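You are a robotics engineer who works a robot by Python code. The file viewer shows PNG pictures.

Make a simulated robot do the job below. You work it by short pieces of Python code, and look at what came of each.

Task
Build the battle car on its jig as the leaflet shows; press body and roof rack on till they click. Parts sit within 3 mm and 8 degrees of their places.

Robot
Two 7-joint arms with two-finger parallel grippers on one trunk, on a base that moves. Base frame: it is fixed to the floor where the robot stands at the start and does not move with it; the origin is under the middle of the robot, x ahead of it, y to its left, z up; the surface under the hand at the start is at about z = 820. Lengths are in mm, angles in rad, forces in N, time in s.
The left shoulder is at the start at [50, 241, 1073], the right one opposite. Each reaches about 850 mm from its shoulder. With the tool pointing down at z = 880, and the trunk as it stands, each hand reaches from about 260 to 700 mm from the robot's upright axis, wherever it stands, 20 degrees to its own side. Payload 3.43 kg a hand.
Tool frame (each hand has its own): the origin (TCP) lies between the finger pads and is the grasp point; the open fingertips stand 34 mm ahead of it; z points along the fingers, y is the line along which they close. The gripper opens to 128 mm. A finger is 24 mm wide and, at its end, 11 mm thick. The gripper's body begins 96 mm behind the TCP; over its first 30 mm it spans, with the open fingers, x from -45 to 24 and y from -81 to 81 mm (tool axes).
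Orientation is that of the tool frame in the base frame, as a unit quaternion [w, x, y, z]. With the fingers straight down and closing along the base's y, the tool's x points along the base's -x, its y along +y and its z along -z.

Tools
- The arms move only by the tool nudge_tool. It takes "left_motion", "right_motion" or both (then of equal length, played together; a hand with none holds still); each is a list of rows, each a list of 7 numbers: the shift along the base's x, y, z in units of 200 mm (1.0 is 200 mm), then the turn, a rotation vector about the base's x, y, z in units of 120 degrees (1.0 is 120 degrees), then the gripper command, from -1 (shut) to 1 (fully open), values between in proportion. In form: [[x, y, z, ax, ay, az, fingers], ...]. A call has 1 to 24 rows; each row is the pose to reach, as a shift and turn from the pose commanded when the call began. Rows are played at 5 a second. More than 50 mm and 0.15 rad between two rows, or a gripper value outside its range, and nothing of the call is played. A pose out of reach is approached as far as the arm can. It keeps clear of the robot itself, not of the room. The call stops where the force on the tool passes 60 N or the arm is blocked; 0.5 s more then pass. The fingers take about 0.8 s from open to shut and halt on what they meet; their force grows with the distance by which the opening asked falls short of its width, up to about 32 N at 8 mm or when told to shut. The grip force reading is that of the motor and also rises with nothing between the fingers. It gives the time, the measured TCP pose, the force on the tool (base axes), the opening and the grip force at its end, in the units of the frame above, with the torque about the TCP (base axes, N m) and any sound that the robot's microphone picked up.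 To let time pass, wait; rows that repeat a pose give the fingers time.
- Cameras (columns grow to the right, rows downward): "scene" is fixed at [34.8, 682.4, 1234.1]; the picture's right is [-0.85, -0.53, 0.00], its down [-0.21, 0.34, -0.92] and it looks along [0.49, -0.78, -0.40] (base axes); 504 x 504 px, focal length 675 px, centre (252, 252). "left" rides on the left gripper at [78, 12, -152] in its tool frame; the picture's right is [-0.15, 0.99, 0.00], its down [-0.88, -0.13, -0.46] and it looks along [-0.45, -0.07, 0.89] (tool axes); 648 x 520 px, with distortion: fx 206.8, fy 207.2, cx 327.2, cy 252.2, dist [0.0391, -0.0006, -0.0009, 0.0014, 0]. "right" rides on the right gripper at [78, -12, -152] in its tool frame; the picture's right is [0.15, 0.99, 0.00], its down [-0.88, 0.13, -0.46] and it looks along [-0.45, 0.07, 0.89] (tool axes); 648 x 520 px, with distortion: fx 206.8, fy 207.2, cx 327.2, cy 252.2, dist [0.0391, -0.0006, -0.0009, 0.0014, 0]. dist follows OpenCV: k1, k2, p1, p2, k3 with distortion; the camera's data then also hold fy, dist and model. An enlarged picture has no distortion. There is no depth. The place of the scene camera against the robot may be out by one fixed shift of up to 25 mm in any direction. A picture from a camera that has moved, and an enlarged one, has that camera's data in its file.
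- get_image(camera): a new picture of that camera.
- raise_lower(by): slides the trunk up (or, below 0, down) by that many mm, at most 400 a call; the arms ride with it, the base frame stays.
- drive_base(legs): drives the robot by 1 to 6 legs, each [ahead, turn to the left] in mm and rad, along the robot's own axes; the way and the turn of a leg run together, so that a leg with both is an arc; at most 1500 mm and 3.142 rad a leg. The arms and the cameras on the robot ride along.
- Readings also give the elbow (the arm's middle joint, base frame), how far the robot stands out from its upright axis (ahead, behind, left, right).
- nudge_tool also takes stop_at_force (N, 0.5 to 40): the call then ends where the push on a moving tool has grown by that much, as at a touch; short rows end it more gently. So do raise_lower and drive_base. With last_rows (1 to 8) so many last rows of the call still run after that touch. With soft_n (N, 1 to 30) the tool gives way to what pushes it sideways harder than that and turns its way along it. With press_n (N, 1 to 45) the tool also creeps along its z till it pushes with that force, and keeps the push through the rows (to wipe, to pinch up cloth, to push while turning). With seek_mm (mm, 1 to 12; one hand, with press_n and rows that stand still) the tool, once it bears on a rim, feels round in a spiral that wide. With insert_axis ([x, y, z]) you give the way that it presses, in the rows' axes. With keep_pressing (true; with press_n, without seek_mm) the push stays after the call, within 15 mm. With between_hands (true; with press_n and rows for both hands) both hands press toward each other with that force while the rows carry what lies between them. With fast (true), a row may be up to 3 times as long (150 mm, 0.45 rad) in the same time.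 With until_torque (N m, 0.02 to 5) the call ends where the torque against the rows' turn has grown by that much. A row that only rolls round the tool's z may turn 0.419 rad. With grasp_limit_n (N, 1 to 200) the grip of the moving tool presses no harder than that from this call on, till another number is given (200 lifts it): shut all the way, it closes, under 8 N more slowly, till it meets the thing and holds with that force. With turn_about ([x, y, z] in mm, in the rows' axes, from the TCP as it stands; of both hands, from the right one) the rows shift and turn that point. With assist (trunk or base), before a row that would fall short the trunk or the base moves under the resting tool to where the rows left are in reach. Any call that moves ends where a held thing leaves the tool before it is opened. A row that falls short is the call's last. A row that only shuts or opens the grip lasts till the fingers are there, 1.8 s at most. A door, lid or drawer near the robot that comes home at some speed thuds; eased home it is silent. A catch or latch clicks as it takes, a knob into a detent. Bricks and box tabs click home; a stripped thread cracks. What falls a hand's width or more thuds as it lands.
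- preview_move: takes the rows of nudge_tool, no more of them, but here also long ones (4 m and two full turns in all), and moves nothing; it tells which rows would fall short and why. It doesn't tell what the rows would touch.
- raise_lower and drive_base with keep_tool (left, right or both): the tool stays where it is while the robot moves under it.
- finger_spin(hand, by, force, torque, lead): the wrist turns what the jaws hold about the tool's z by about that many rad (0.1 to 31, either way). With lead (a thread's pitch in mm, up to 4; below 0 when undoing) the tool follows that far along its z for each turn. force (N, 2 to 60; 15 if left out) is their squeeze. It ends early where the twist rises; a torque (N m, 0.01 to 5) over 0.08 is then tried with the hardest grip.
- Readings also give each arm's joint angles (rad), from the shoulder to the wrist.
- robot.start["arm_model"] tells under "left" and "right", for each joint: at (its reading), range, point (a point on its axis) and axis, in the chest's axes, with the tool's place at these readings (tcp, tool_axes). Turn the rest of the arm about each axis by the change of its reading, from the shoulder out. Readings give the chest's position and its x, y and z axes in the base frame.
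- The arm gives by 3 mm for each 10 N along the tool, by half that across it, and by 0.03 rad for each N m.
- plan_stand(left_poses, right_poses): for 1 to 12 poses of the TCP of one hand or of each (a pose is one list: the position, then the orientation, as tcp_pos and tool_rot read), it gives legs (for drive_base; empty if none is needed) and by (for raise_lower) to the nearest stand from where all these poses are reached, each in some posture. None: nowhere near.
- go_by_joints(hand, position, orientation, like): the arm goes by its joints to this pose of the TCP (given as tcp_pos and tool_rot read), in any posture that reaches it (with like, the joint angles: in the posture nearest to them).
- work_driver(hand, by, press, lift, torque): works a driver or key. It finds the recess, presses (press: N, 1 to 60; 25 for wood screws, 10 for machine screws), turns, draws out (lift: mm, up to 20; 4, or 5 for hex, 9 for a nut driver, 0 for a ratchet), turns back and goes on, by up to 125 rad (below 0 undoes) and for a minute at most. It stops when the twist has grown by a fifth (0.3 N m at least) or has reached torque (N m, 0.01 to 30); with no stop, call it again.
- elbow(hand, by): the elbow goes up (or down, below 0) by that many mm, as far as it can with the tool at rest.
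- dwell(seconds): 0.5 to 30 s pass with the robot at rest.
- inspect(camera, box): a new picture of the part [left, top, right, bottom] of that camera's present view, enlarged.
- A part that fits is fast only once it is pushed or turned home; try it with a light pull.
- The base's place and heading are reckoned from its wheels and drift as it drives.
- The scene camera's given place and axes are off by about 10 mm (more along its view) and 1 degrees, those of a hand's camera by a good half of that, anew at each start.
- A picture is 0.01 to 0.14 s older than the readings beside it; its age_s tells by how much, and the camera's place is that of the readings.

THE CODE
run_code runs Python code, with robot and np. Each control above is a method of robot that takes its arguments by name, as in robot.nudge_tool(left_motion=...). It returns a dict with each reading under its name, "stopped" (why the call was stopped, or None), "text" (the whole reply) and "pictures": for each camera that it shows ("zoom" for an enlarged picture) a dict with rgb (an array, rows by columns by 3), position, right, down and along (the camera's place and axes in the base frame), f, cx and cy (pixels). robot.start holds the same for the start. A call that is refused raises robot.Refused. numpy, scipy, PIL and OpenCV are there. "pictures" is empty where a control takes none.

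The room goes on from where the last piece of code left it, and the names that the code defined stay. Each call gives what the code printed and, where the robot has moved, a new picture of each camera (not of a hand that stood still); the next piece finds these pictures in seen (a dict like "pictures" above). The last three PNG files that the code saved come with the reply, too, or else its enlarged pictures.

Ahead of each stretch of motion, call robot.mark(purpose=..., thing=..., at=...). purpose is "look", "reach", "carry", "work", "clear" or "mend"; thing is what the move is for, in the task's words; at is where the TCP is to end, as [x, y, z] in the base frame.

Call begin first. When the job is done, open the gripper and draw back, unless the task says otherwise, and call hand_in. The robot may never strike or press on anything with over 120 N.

Request:
begin()

```text
The code runs in /workdir/runs/start0.
clock: 0.0
left_tcp_pos: [472.5, 106.2, 1099.4]
left_tool_rot: [0.001, 0.0, 1.0, 0.0]
left_ft_force: [-0.2, -0.9, -1.3]
left_ft_torque: [0.0, 0.01, 0.0]
left_gripper_width: 128.3
left_gripper_force: 0.1
left_joint angles: [2.03, 0.351, -1.415, 1.269, -1.223, 1.983, -2.115]
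left_elbow: [317.1, 327.9, 1207.7]
right_tcp_pos: [380.8, -219.0, 1086.0]
right_tool_rot: [0.0, 0.0, 1.0, 0.0]
right_ft_force: [-0.2, 0.5, 0.1]
right_ft_torque: [0.0, -0.01, 0.0]
right_gripper_width: 128.1
right_gripper_force: 0.1
right_joint angles: [2.075, 0.812, -1.386, 1.778, -1.075, 2.011, -2.028]
right_elbow: [245.5, -451.6, 1186.8]
trunk travel left (down, up): [-244.0, 157.0]
robot x, y, heading: [1.7, -1.0, 0.008]
stands out: [520.0, 280.0, 397.0, 519.0]
chest position: [-0.1, -0.1, 1072.9]
chest axes: [[1.0, 0.0, 0.0], [0.0, 1.0, 0.0], [0.0, 0.0, 1.0]]
at 0 s; pictures: scene, right, left
```

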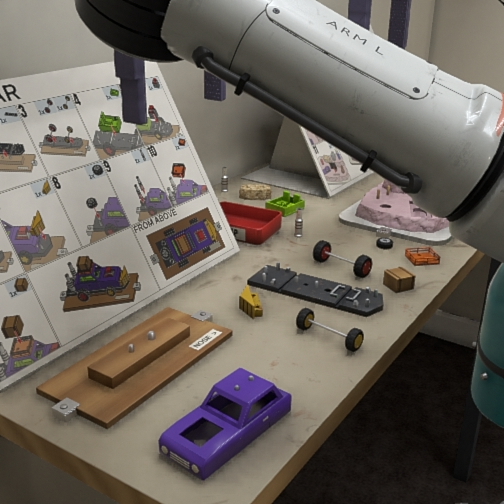

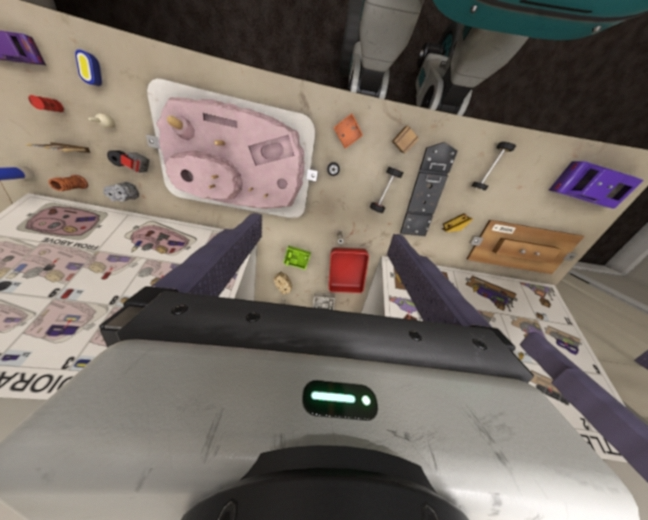

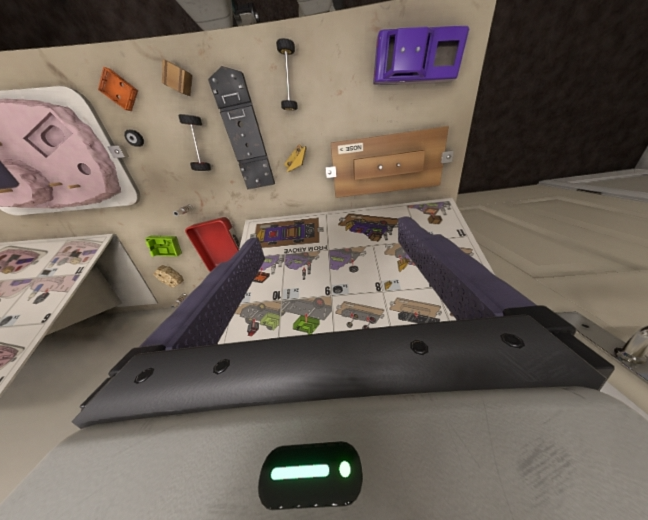

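```python
from PIL import Image
import cv2
def sv(p,name):
    Image.fromarray(p['rgb']).save(name)
print(robot.start.keys())
for k,p in robot.start['pictures'].items():
    print(k,{a:b for a,b in p.items() if a!='rgb'})
r=robot.inspect(camera='scene',box=[0,60,250,310]); sv(r['pictures']['zoom'],'a.png'); print(r['text'], r['pictures']['zoom']['rgb'].shape)
r=robot.inspect(camera='left',box=[220,180,480,360]); sv(r['pictures']['zoom'],'b.png'); print(r['text'], r['pictures']['zoom']['rgb'].shape)
print({a:b for a,b in r['pictures']['zoom'].items() if a!='rgb'})
```

```text
dict_keys(['stopped', 'text', 'clock', 'left_tcp_pos', 'left_tool_rot', 'left_ft_force', 'left_ft_torque', 'left_gripper_width', 'left_gripper_force', 'left_joint angles', 'left_elbow', 'right_tcp_pos', 'right_tool_rot', 'right_ft_force', 'right_ft_torque', 'right_gripper_width', 'right_gripper_force', 'right_joint angles', 'right_elbow', 'trunk travel left (down, up)', 'robot x, y, heading', 'stands out', 'chest position', 'chest axes', 'pictures', 'arm_model'])
scene {'position': array([  34.8,  682.4, 1234.1]), 'right': array([-0.8477, -0.5305,  0.    ]), 'down': array([-0.2129,  0.3402, -0.9159]), 'along': array([ 0.4859, -0.7764, -0.4014]), 'f': 675.2, 'cx': 252.0, 'cy': 252.0, 'age_s': 0.089}
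right {'position': array([ 305.9, -231.3, 1238.4]), 'right': array([-1.457e-01,  9.893e-01,  4.000e-04]), 'down': array([0.8813, 0.1296, 0.4544]), 'along': array([ 0.4496,  0.0666, -0.8907]), 'f': 206.8, 'cx': 327.2, 'cy': 252.2, 'fy': 207.2, 'dist': array([ 0.0391, -0.0006, -0.0009,  0.0014,  0.    ]), 'model': 'radial', 'age_s': 0.042}
left {'position': array([ 395. ,  118.8, 1250.5]), 'right': array([ 1.454e-01,  9.894e-01, -3.000e-04]), 'down': array([ 0.8803, -0.1292,  0.4567]), 'along': array([ 0.4518, -0.0667, -0.8896]), 'f': 206.8, 'cx': 327.2, 'cy': 252.2, 'fy': 207.2, 'dist': array([ 0.0391, -0.0006, -0.0009,  0.0014,  0.    ]), 'model': 'radial', 'age_s': 0.031}
2.02 times; it has an f, cx and cy of its own (504, 504, 3)
2.53 times; it has an f, cx and cy of its own (520, 648, 3)
{'position': array([ 395. ,  118.8, 1250.5]), 'right': array([ 1.454e-01,  9.894e-01, -3.000e-04]), 'down': array([ 0.8803, -0.1292,  0.4567]), 'along': array([ 0.4518, -0.0667, -0.8896]), 'f': 524.2, 'cx': 269.4, 'cy': 215.5, 'age_s': 0.031}
at 0 s; pictures: a.png, b.png
```

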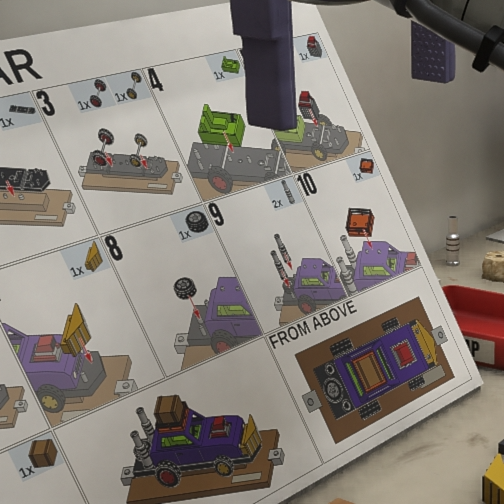

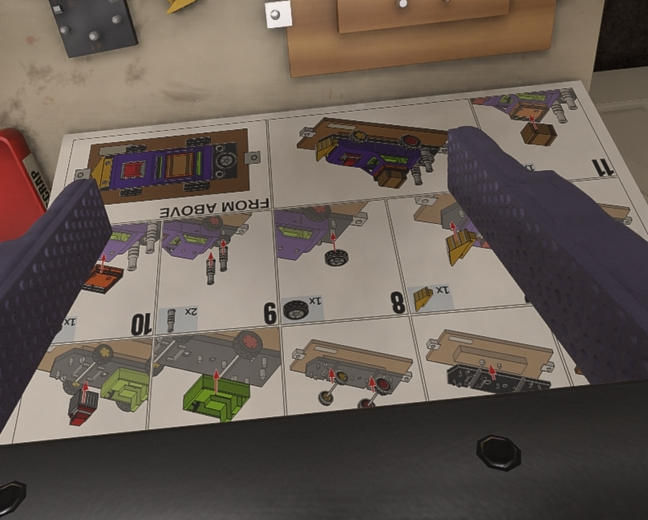

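```python
def zoom(cam,box,name=None):
    r=robot.inspect(camera=cam,box=[int(v) for v in box]); p=r['pictures']['zoom']
    if name: sv(p,name)
    return p
def tile(ims,name,nc=2):
    h=max(i.shape[0] for i in ims); w=max(i.shape[1] for i in ims)
    nr=(len(ims)+nc-1)//nc
    out=np.zeros((nr*h,nc*w,3),np.uint8)
    for k,i in enumerate(ims):
        out[(k//nc)*h:(k//nc)*h+i.shape[0],(k%nc)*w:(k%nc)*w+i.shape[1]]=i
    Image.fromarray(out).save(name)
ims=[zoom('scene',b)['rgb'] for b in [[0,95,84,179],[20,90,104,174],[70,75,154,159],[110,65,194,149]]]
tile(ims,'a.png')
ims=[zoom('scene',b)['rgb'] for b in [[0,170,100,270],[55,155,145,245],[100,140,190,230],[140,130,224,214]]]
tile(ims,'b.png')
ims=[zoom('scene',b)['rgb'] for b in [[0,275,110,385],[50,230,150,330],[135,195,235,295]]]
tile(ims,'c.png')
```

```text
at 0 s; pictures: a.png, b.png, c.png
```

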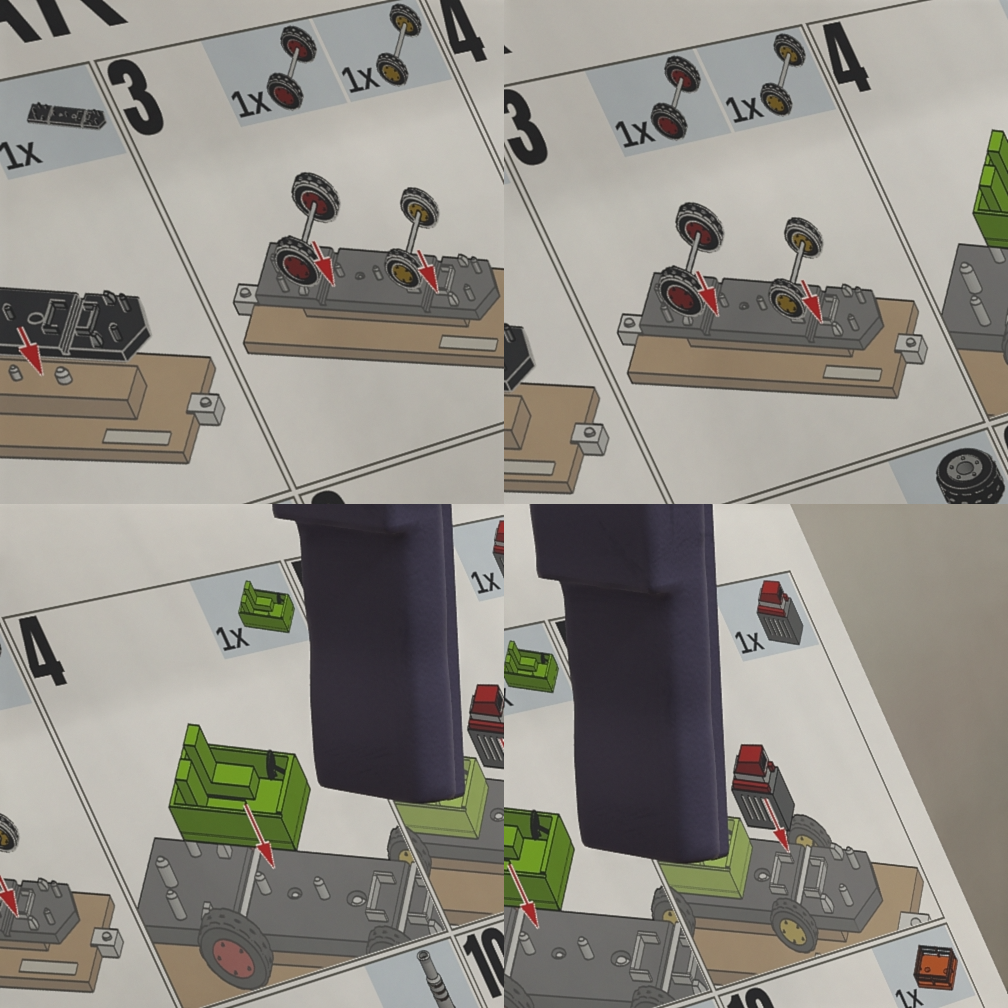

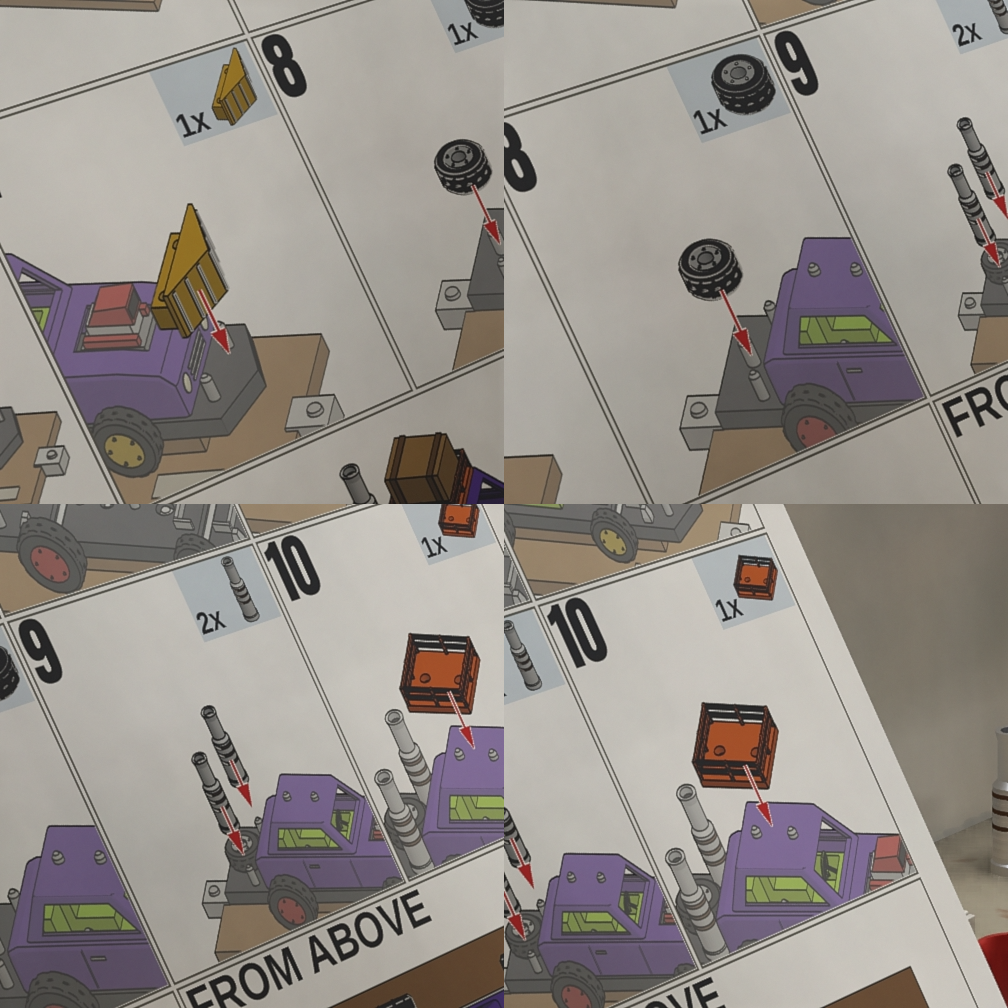

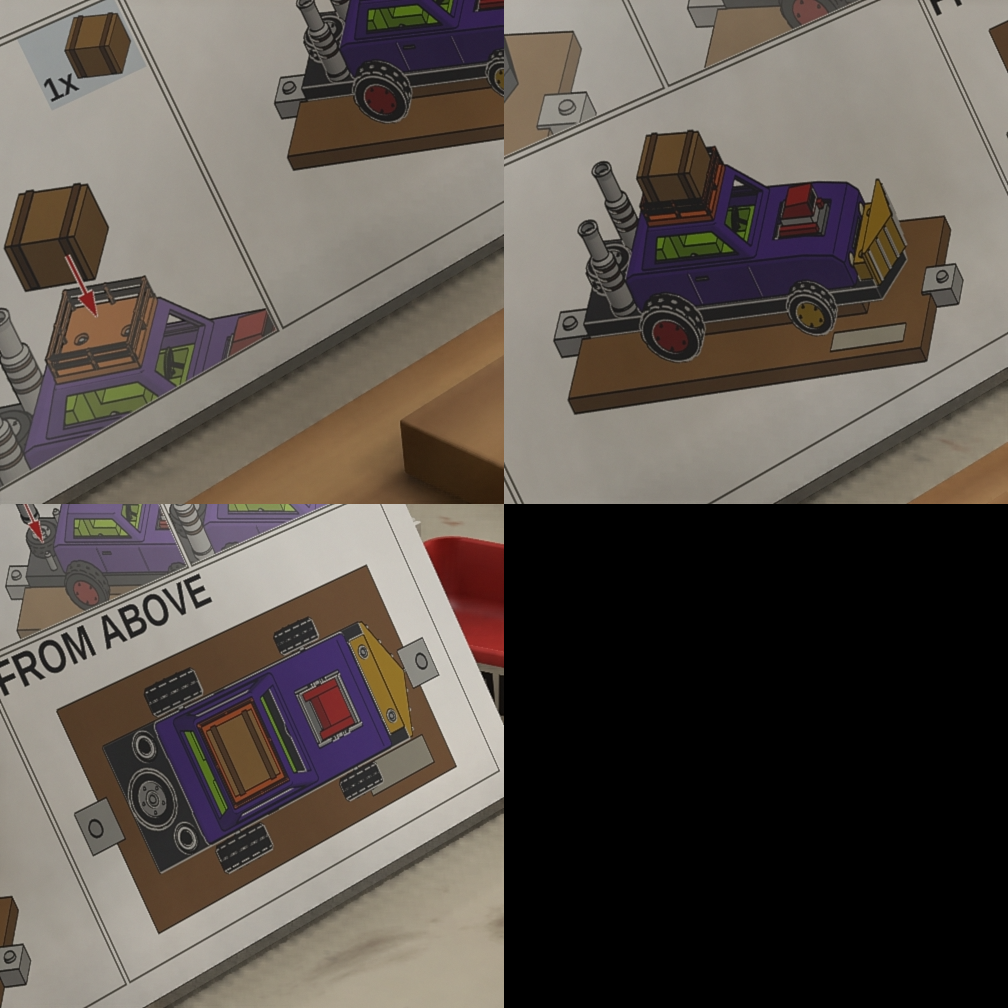

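```python
ims=[zoom('right',b)['rgb'] for b in [[440,260,648,470],[500,310,610,400],[260,220,400,330],[320,100,480,240]]]
tile(ims,'a.png')
ims=[zoom('left',b)['rgb'] for b in [[440,220,560,320],[130,190,270,310],[90,50,230,180],[190,55,330,195]]]
tile(ims,'b.png')
ims=[zoom('scene',b)['rgb'] for b in [[210,155,310,255],[310,210,410,310],[360,215,450,305],[230,250,390,360]]]
tile(ims,'c.png')
```

```text
at 0 s; pictures: a.png, b.png, c.png
```

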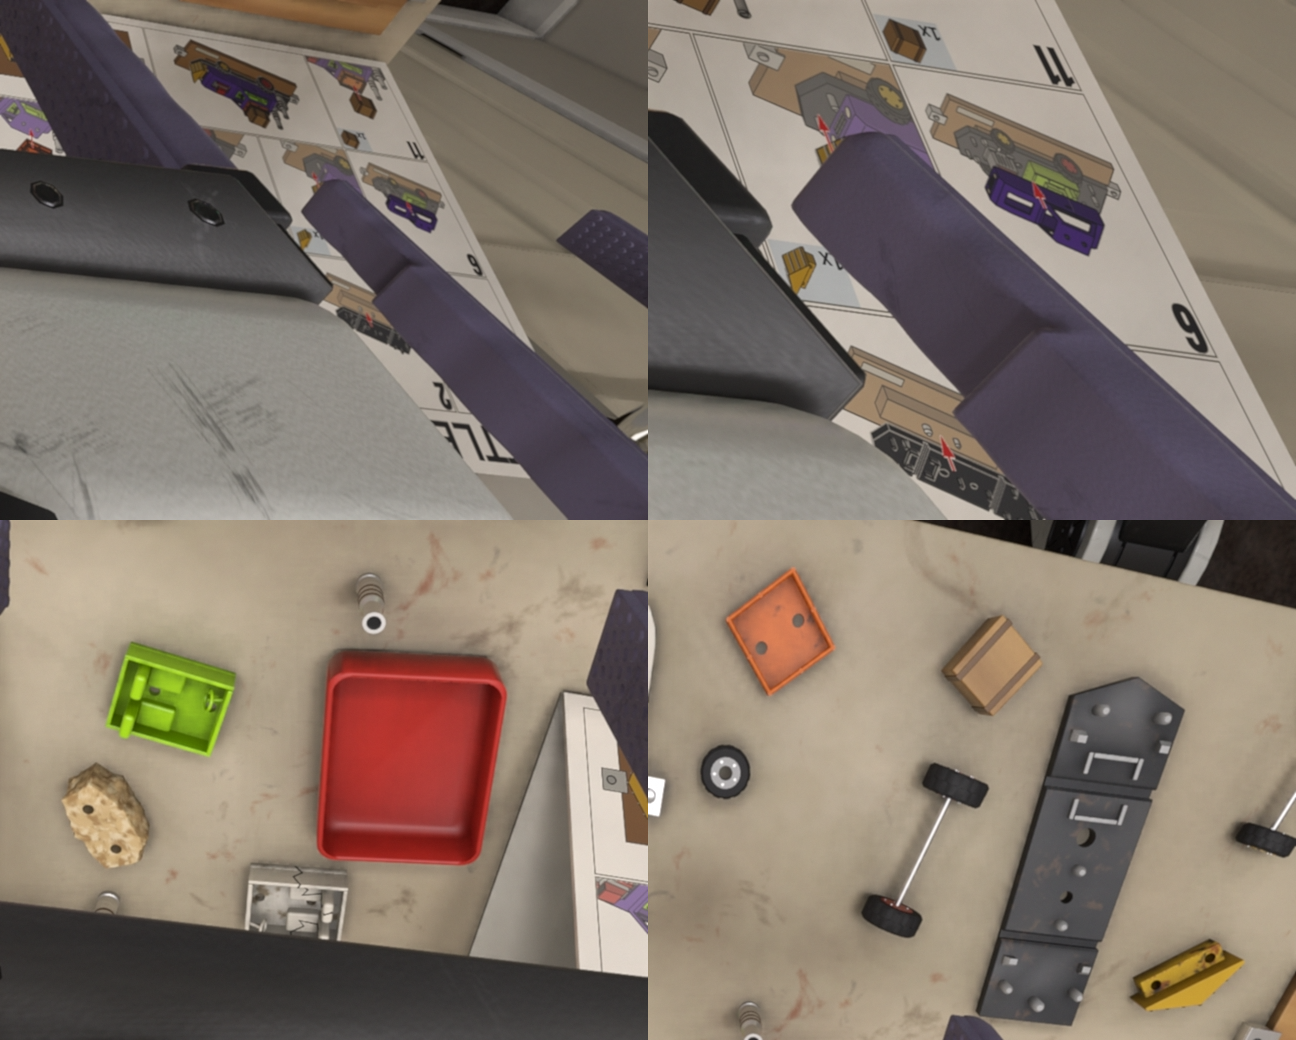

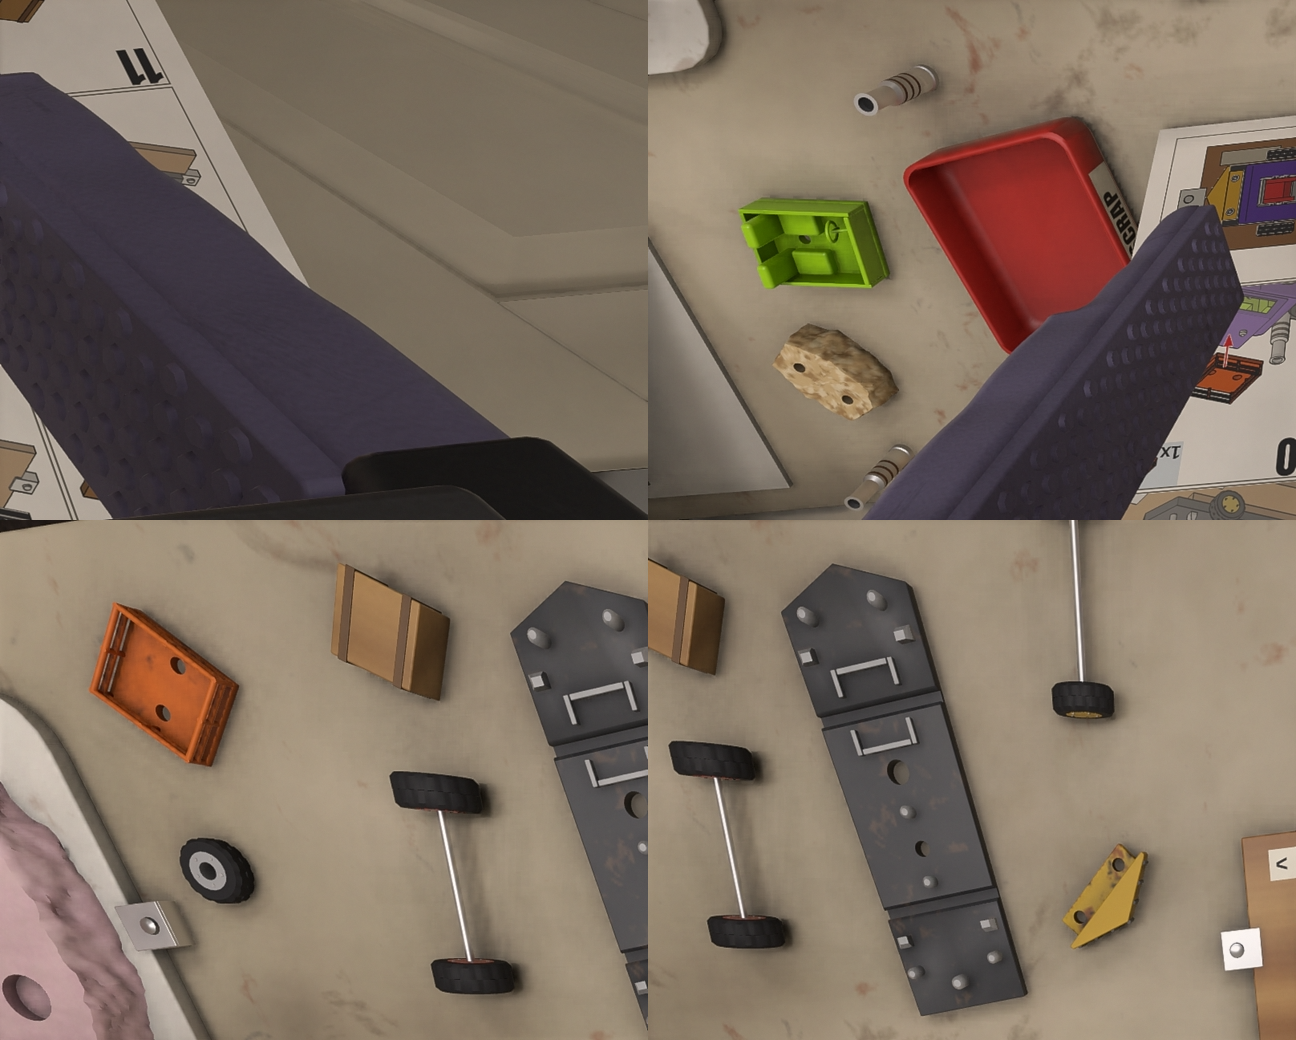

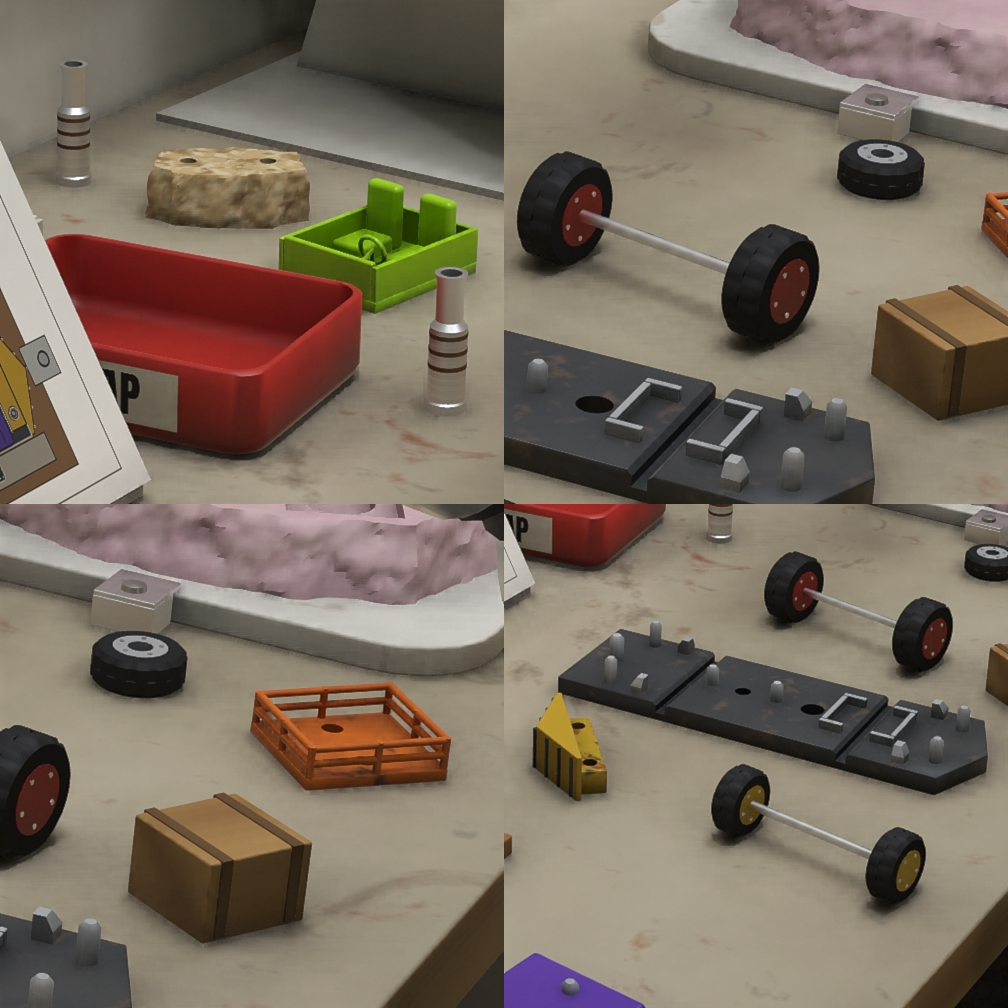

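```python
def ray(p,u,v):
    if 'dist' in p:
        K=np.array([[p['f'],0,p['cx']],[0,p['fy'],p['cy']],[0,0,1]])
        x,y=cv2.undistortPoints(np.array([[[u,v]]],float),K,np.array(p['dist']))[0,0]
    else:
        x=(u-p['cx'])/p['f']; y=(v-p['cy'])/p.get('fy',p['f'])
    d=x*np.array(p['right'])+y*np.array(p['down'])+np.array(p['along'])
    return np.array(p['position'],float), d/np.linalg.norm(d)
def onz(p,u,v,z):
    o,d=ray(p,u,v); return o+d*(z-o[2])/d[2]
def proj(p,P):
    P=np.atleast_2d(np.array(P,float))-p['position']
    c=np.stack([P@p['right'],P@p['down'],P@p['along']],-1)
    x=c[...,0]/c[...,2]; y=c[...,1]/c[...,2]
    if 'dist' in p:
        k1,k2,p1,p2,k3=p['dist']; r2=x*x+y*y; s=1+k1*r2+k2*r2*r2+k3*r2**3
        x,y=x*s+2*p1*x*y+p2*(r2+2*x*x), y*s+p1*(r2+2*y*y)+2*p2*x*y
    uv=np.stack([x*p['f']+p['cx'],y*p.get('fy',p['f'])+p['cy']],-1)
    uv[c[...,2]<=0]=-1e4
    return uv
def tri(rays):
    A=np.zeros((3,3));b=np.zeros(3)
    for o,d in rays:
        M=np.eye(3)-np.outer(d,d);A+=M;b+=M@o
    P=np.linalg.solve(A,b)
    return P,[float(np.linalg.norm(np.cross(P-o,d))) for o,d in rays]
def ortho(p,x0,x1,y0,y1,z,s,grid=50):
    # picture up = +x, picture left = +y
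    H=int((x1-x0)*s);W=int((y1-y0)*s)
    X=x1-np.arange(H)/s; Y=y1-np.arange(W)/s
    P=np.stack(np.broadcast_arrays(X[:,None],Y[None,:],z),-1)
    uv=proj(p,P).astype(np.float32)
    im=cv2.remap(p['rgb'],uv[...,0],uv[...,1],cv2.INTER_CUBIC)
    if grid:
        ov=im.copy()
        for x in np.arange(np.ceil(x0/grid)*grid,x1,grid):
            r=int(round((x1-x)*s)); cv2.line(ov,(0,r),(W,r),(0,255,255),1)
        for y in np.arange(np.ceil(y0/grid)*grid,y1,grid):
            c=int(round((y1-y)*s)); cv2.line(ov,(c,0),(c,H),(0,255,255),1)
        im=cv2.addWeighted(im,0.75,ov,0.25,0)
        for x in np.arange(np.ceil(x0/grid)*grid,x1,grid):
            r=int(round((x1-x)*s)); cv2.putText(im,'%d'%x,(2,r-2),0,0.4,(0,255,255),1)
        for y in np.arange(np.ceil(y0/grid)*grid,y1,grid):
            c=int(round((y1-y)*s)); cv2.putText(im,'%d'%y,(c+2,12),0,0.4,(0,255,255),1)
    return im
S=robot.start['pictures']
tile([ortho(S[k],150,800,-1100,450,820,0.9) for k in ['left','right']],'a.png',1)
ims=[zoom('right',b)['rgb'] for b in [[0,20,160,150],[0,110,160,240],[80,120,188,206]]]+[zoom('left',[310,10,490,210])['rgb']]
tile(ims,'b.png')
```

```text
at 0 s; pictures: a.png, b.png
```

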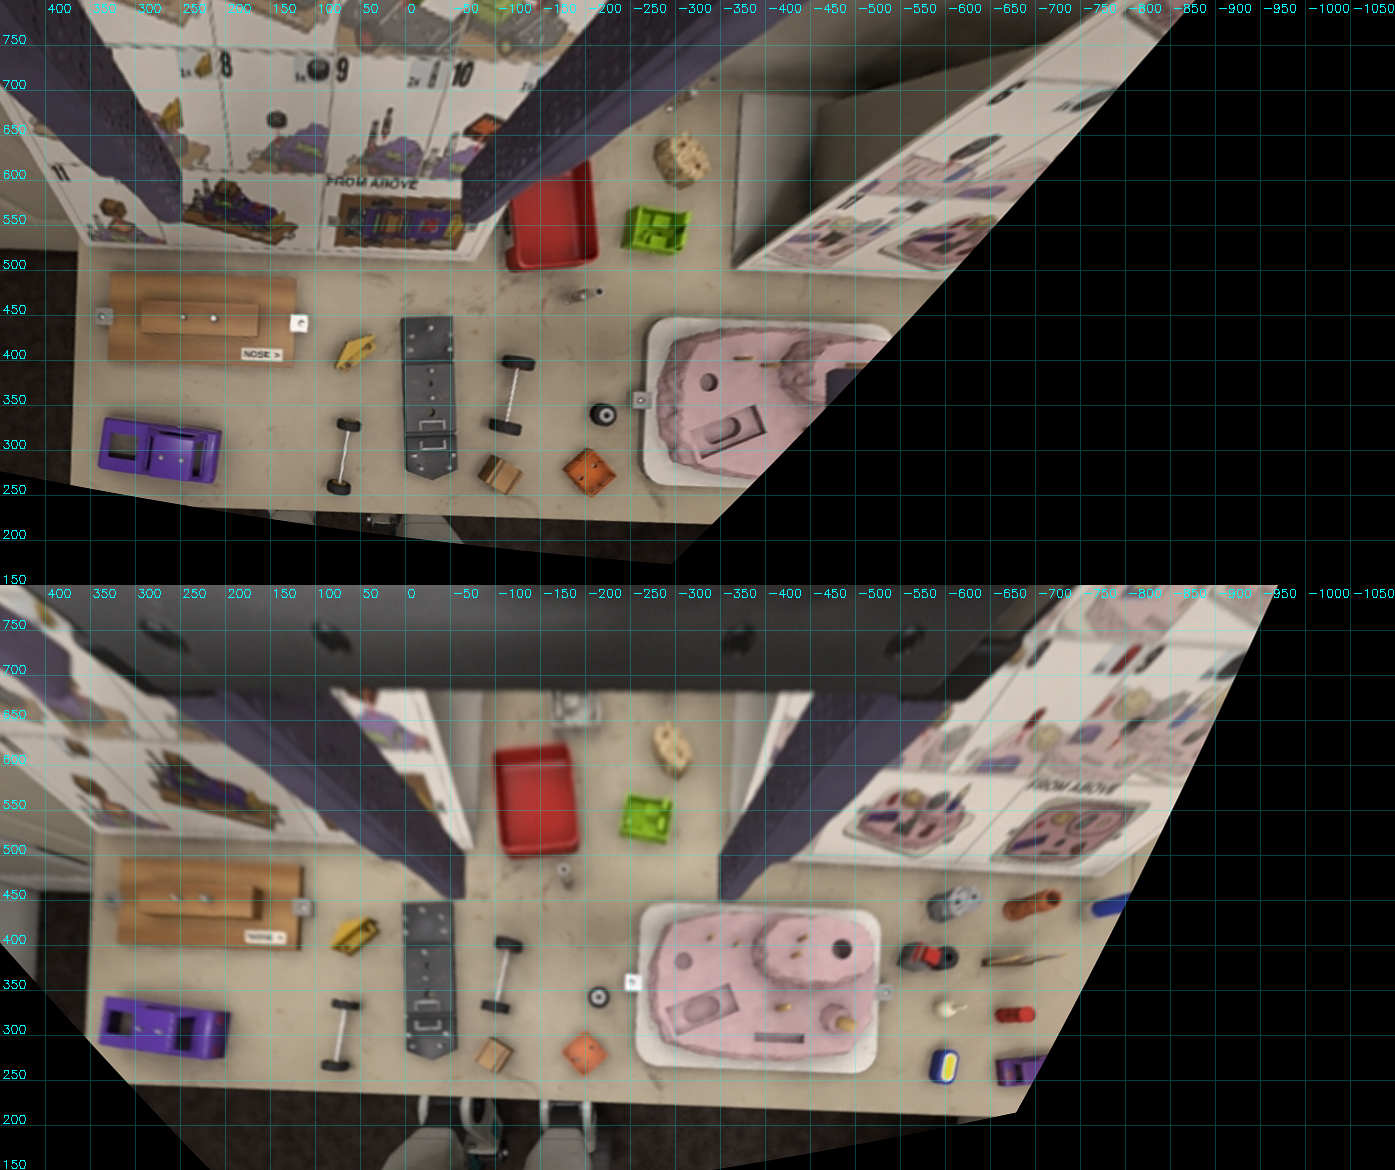

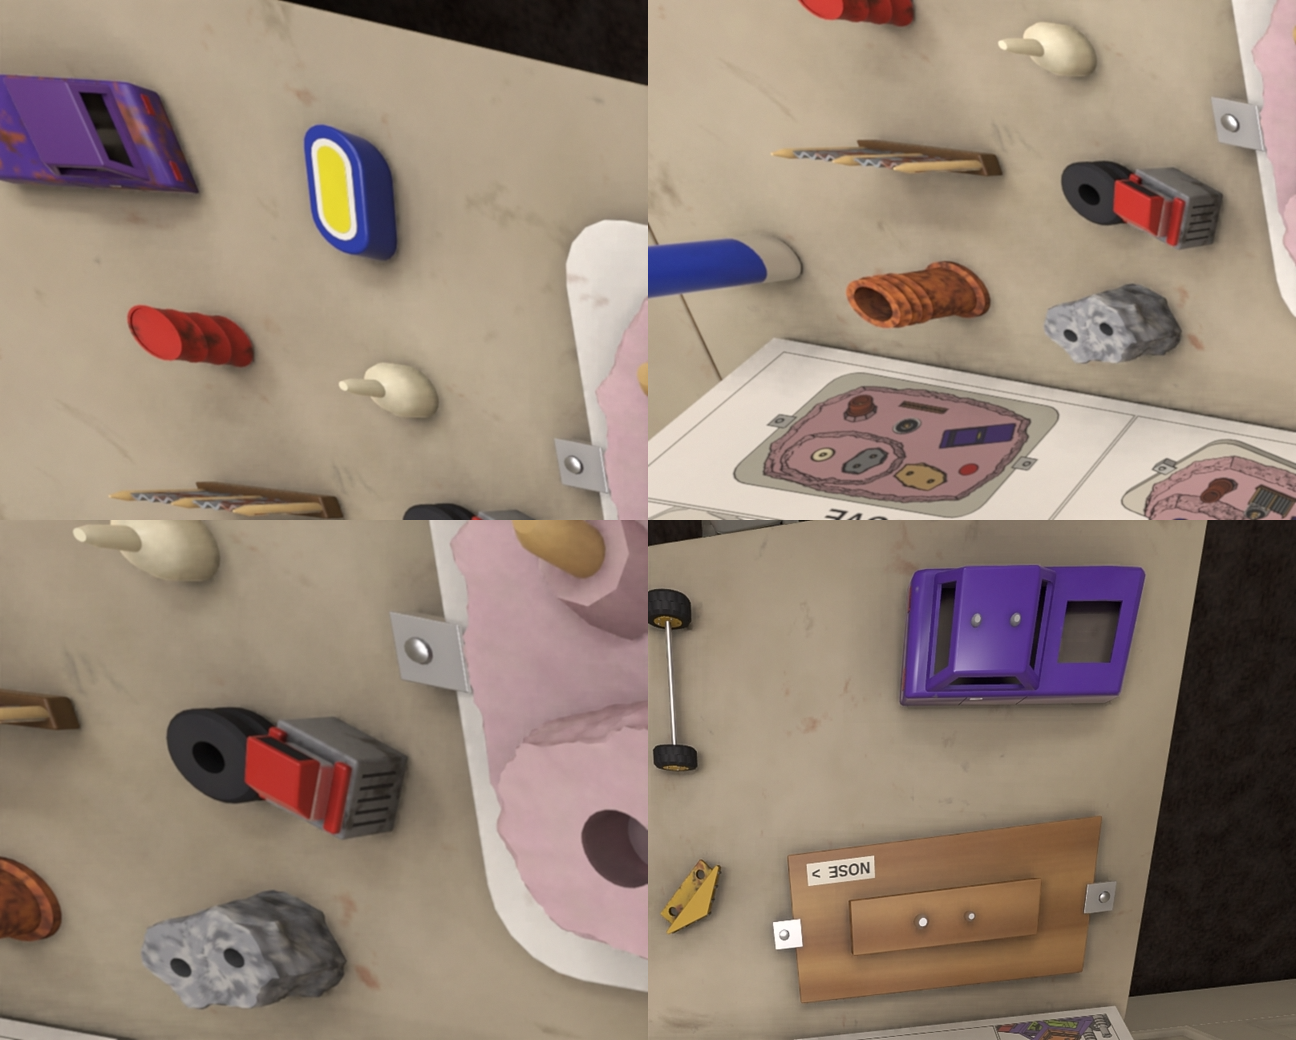

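```python
ims=[zoom('left',[380,260,488,346])['rgb'][::-1,::-1],zoom('right',[540,370,648,470])['rgb'][::-1,::-1],zoom('right',[480,330,600,440])['rgb'][::-1,::-1],zoom('right',[0,220,180,400])['rgb'][::-1,::-1]]
tile(ims,'a.png')
import pprint; pprint.pprint(robot.start['arm_model'])
print(robot.start['left_tool_rot'],robot.start['left_tcp_pos'])
import time
```

```text
{'left': {'at': [2.03017,
                 0.35116,
                 -1.41511,
                 1.26868,
                 -1.22435,
                 1.98217,
                 -2.11482],
          'axis': [[0.0, -1.0, 0.0],
                   [-0.4434, 0.0, 0.8963],
                   [-0.8416, -0.344, -0.4164],
                   [0.4859, -0.1456, -0.8618],
                   [-0.4756, 0.7832, -0.4004],
                   [0.8547, 0.5191, 0.0001],
                   [-0.0005, 0.0005, 1.0]],
          'point': [[50.0, 176.8, 0.0],
                    [50.0, 241.2, 0.0],
                    [128.3, 273.1, 38.7],
                    [315.6, 329.2, 134.9],
                    [375.9, 266.1, 179.5],
                    [473.0, 106.3, 261.2],
                    [473.0, 106.3, 206.2]],
          'range': [[-1.15192, 2.96706],
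                    [-0.40143, 2.56563],
                    [-2.56563, 2.56563],
                    [0.03491, 2.51327],
                    [-2.86234, 2.86234],
                    [-2.00713, 2.00713],
                    [-3.00197, 3.00197]],
          'slides': [False, False, False, False, False, False, False],
          'tcp': [473.1, 106.2, 25.2],
          'tool_axes': [[-1.0, -0.0017, -0.0005],
                        [-0.0017, 1.0, -0.0005],
                        [0.0005, -0.0005, -1.0]]},
 'right': {'at': [2.0752,
                  0.81105,
                  -1.38614,
                  1.77901,
                  -1.07565,
                  2.00992,
                  -2.02737],
           'axis': [[0.0, -1.0, 0.0],
                    [0.4832, 0.0, -0.8755],
                    [0.6029, -0.7251, 0.3328],
                    [-0.5916, -0.1265, 0.7963],
                    [0.3991, 0.8122, 0.4255],
                    [-0.8975, 0.441, 0.0],
                    [0.0002, 0.0004, -1.0]],
           'point': [[50.0, -176.7, 0.0],
                     [50.0, -241.1, 0.0],
                     [106.1, -308.6, 31.0],
                     [247.6, -452.4, 113.3],
                     [299.9, -385.8, 162.7],
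                     [381.3, -220.1, 249.5],
                     [381.4, -220.1, 194.5]],
           'range': [[-1.15192, 2.96706],
                     [-0.40143, 2.56563],
                     [-2.56563, 2.56563],
                     [0.03491, 2.51327],
                     [-2.86234, 2.86234],
                     [-2.00713, 2.00713],
                     [-3.00197, 3.00197]],
           'slides': [False, False, False, False, False, False, False],
           'tcp': [381.4, -220.0, 13.5],
           'tool_axes': [[-1.0, 0.0001, -0.0002],
                         [0.0001, 1.0, 0.0004],
                         [0.0002, 0.0004, -1.0]]}}
[0.001, 0.0, 1.0, 0.0] [472.5, 106.2, 1099.4]
at 0 s; pictures: a.png
```

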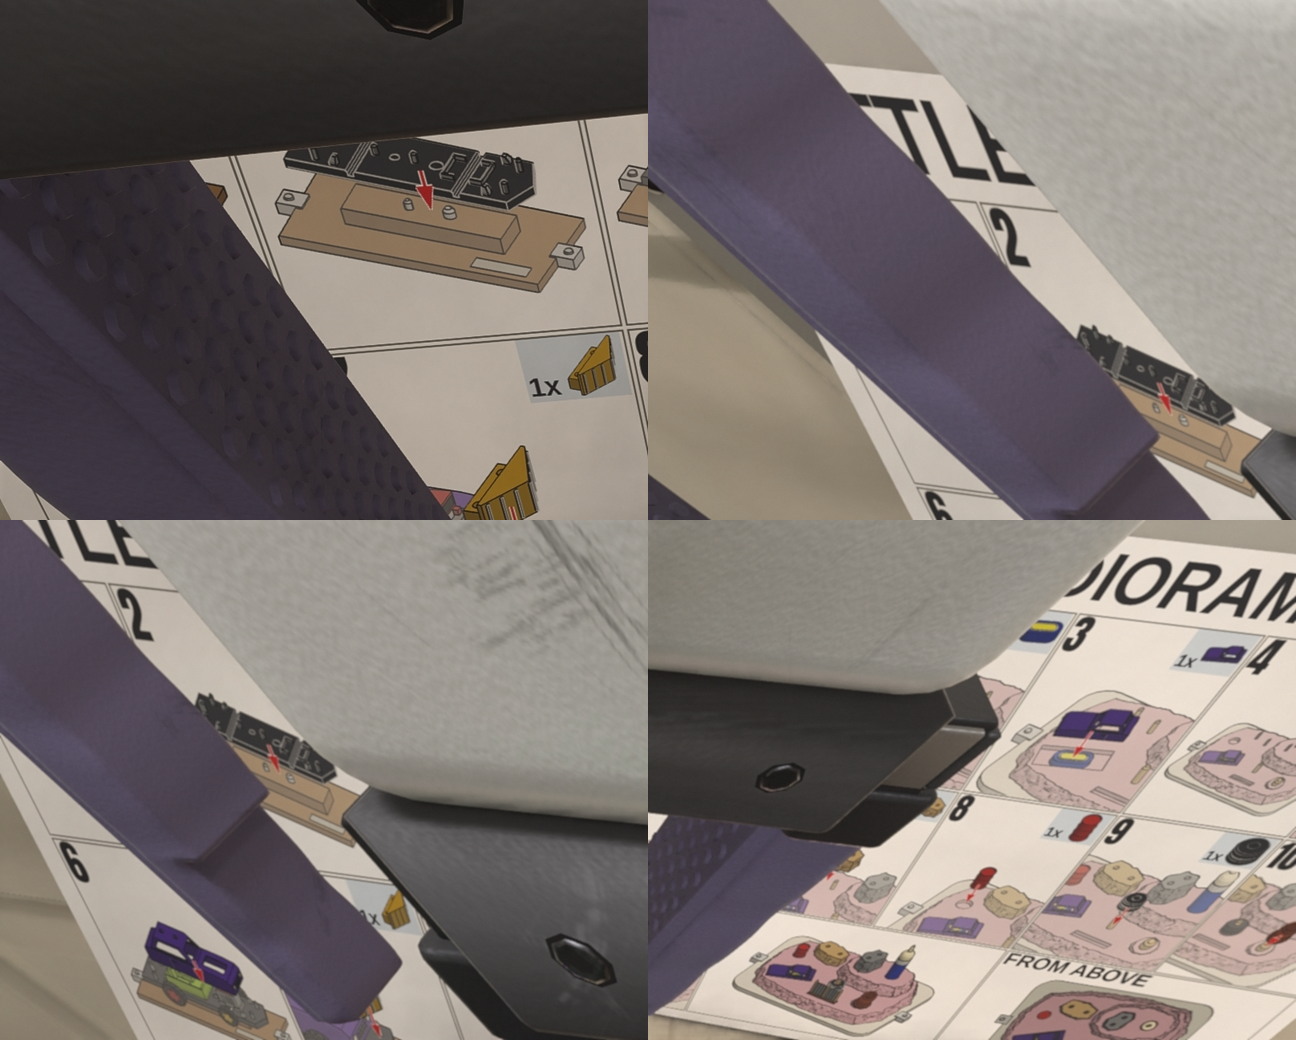

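```python
from scipy.spatial.transform import Rotation as Rot
import pickle
VIEWS={}
def grab(cam,name,box=None,zf=4.0):
    W,H=(504,504) if cam=='scene' else (648,520)
    if box is None: box=[0,0,504,504] if cam=='scene' else [0,0,648,370]
    tw,th=int(W/zf),int(H/zf)
    nx=max(1,int(np.ceil((box[2]-box[0]-tw)/(tw*0.9)))+1); ny=max(1,int(np.ceil((box[3]-box[1]-th)/(th*0.9)))+1)
    ts=[]
    for y in np.linspace(box[1],box[3]-th,ny):
        for x in np.linspace(box[0],box[2]-tw,nx):
            ts.append(zoom(cam,[x,y,x+tw,y+th]))
    F=(675.2 if cam=='scene' else 207.)*zf
    x0=min(-t['cx']/t['f'] for t in ts); x1=max((W-t['cx'])/t['f'] for t in ts)
    y0=min(-t['cy']/t['f'] for t in ts); y1=max((H-t['cy'])/t['f'] for t in ts)
    Wn,Hn=int((x1-x0)*F),int((y1-y0)*F); cx,cy=-x0*F,-y0*F
    acc=np.zeros((Hn,Wn,3),np.float32); ws=np.zeros((Hn,Wn),np.float32)
    wx=np.minimum(np.arange(W),W-1-np.arange(W)); wy=np.minimum(np.arange(H),H-1-np.arange(H))
    w=np.clip(np.minimum(wx[None,:],wy[:,None])-1,0,40).astype(np.float32)
    for t in ts:
        s=F/t['f']; M=np.array([[s,0,cx-(t['cx']-0.5)*s],[0,s,cy-(t['cy']-0.5)*s]])
        ww=cv2.warpAffine(w,M,(Wn,Hn)); acc+=cv2.warpAffine(t['rgb'].astype(np.float32),M,(Wn,Hn),flags=cv2.INTER_CUBIC)*ww[...,None]; ws+=ww
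    p={k:np.mean([t[k] for t in ts],0) for k in ['position','right','down','along']}
    p.update(rgb=np.clip(acc/np.maximum(ws,1e-6)[...,None],0,255).astype(np.uint8),f=F,cx=cx,cy=cy,cam=cam,name=name)
    p['spread']=np.ptp([t['position'] for t in ts],0)
    VIEWS[name]=p
    return p
t=time.time()
for c in ['left','right','scene']:
    p=grab(c,c[0].upper()+'0'); print(p['rgb'].shape,p['spread'],p['position'],time.time()-t); sv(p,c+'0.png')
```

```text
(1439, 2460, 3) [0. 0. 0.] [ 395.   118.8 1250.5] 22.727477312088013
(1439, 2460, 3) [0. 0. 0.] [ 305.9 -231.3 1238.4] 47.95566749572754
(2016, 2016, 3) [0. 0. 0.] [  34.8  682.4 1234.1] 71.40635561943054
at 0 s; pictures: none, as the robot has not moved
```

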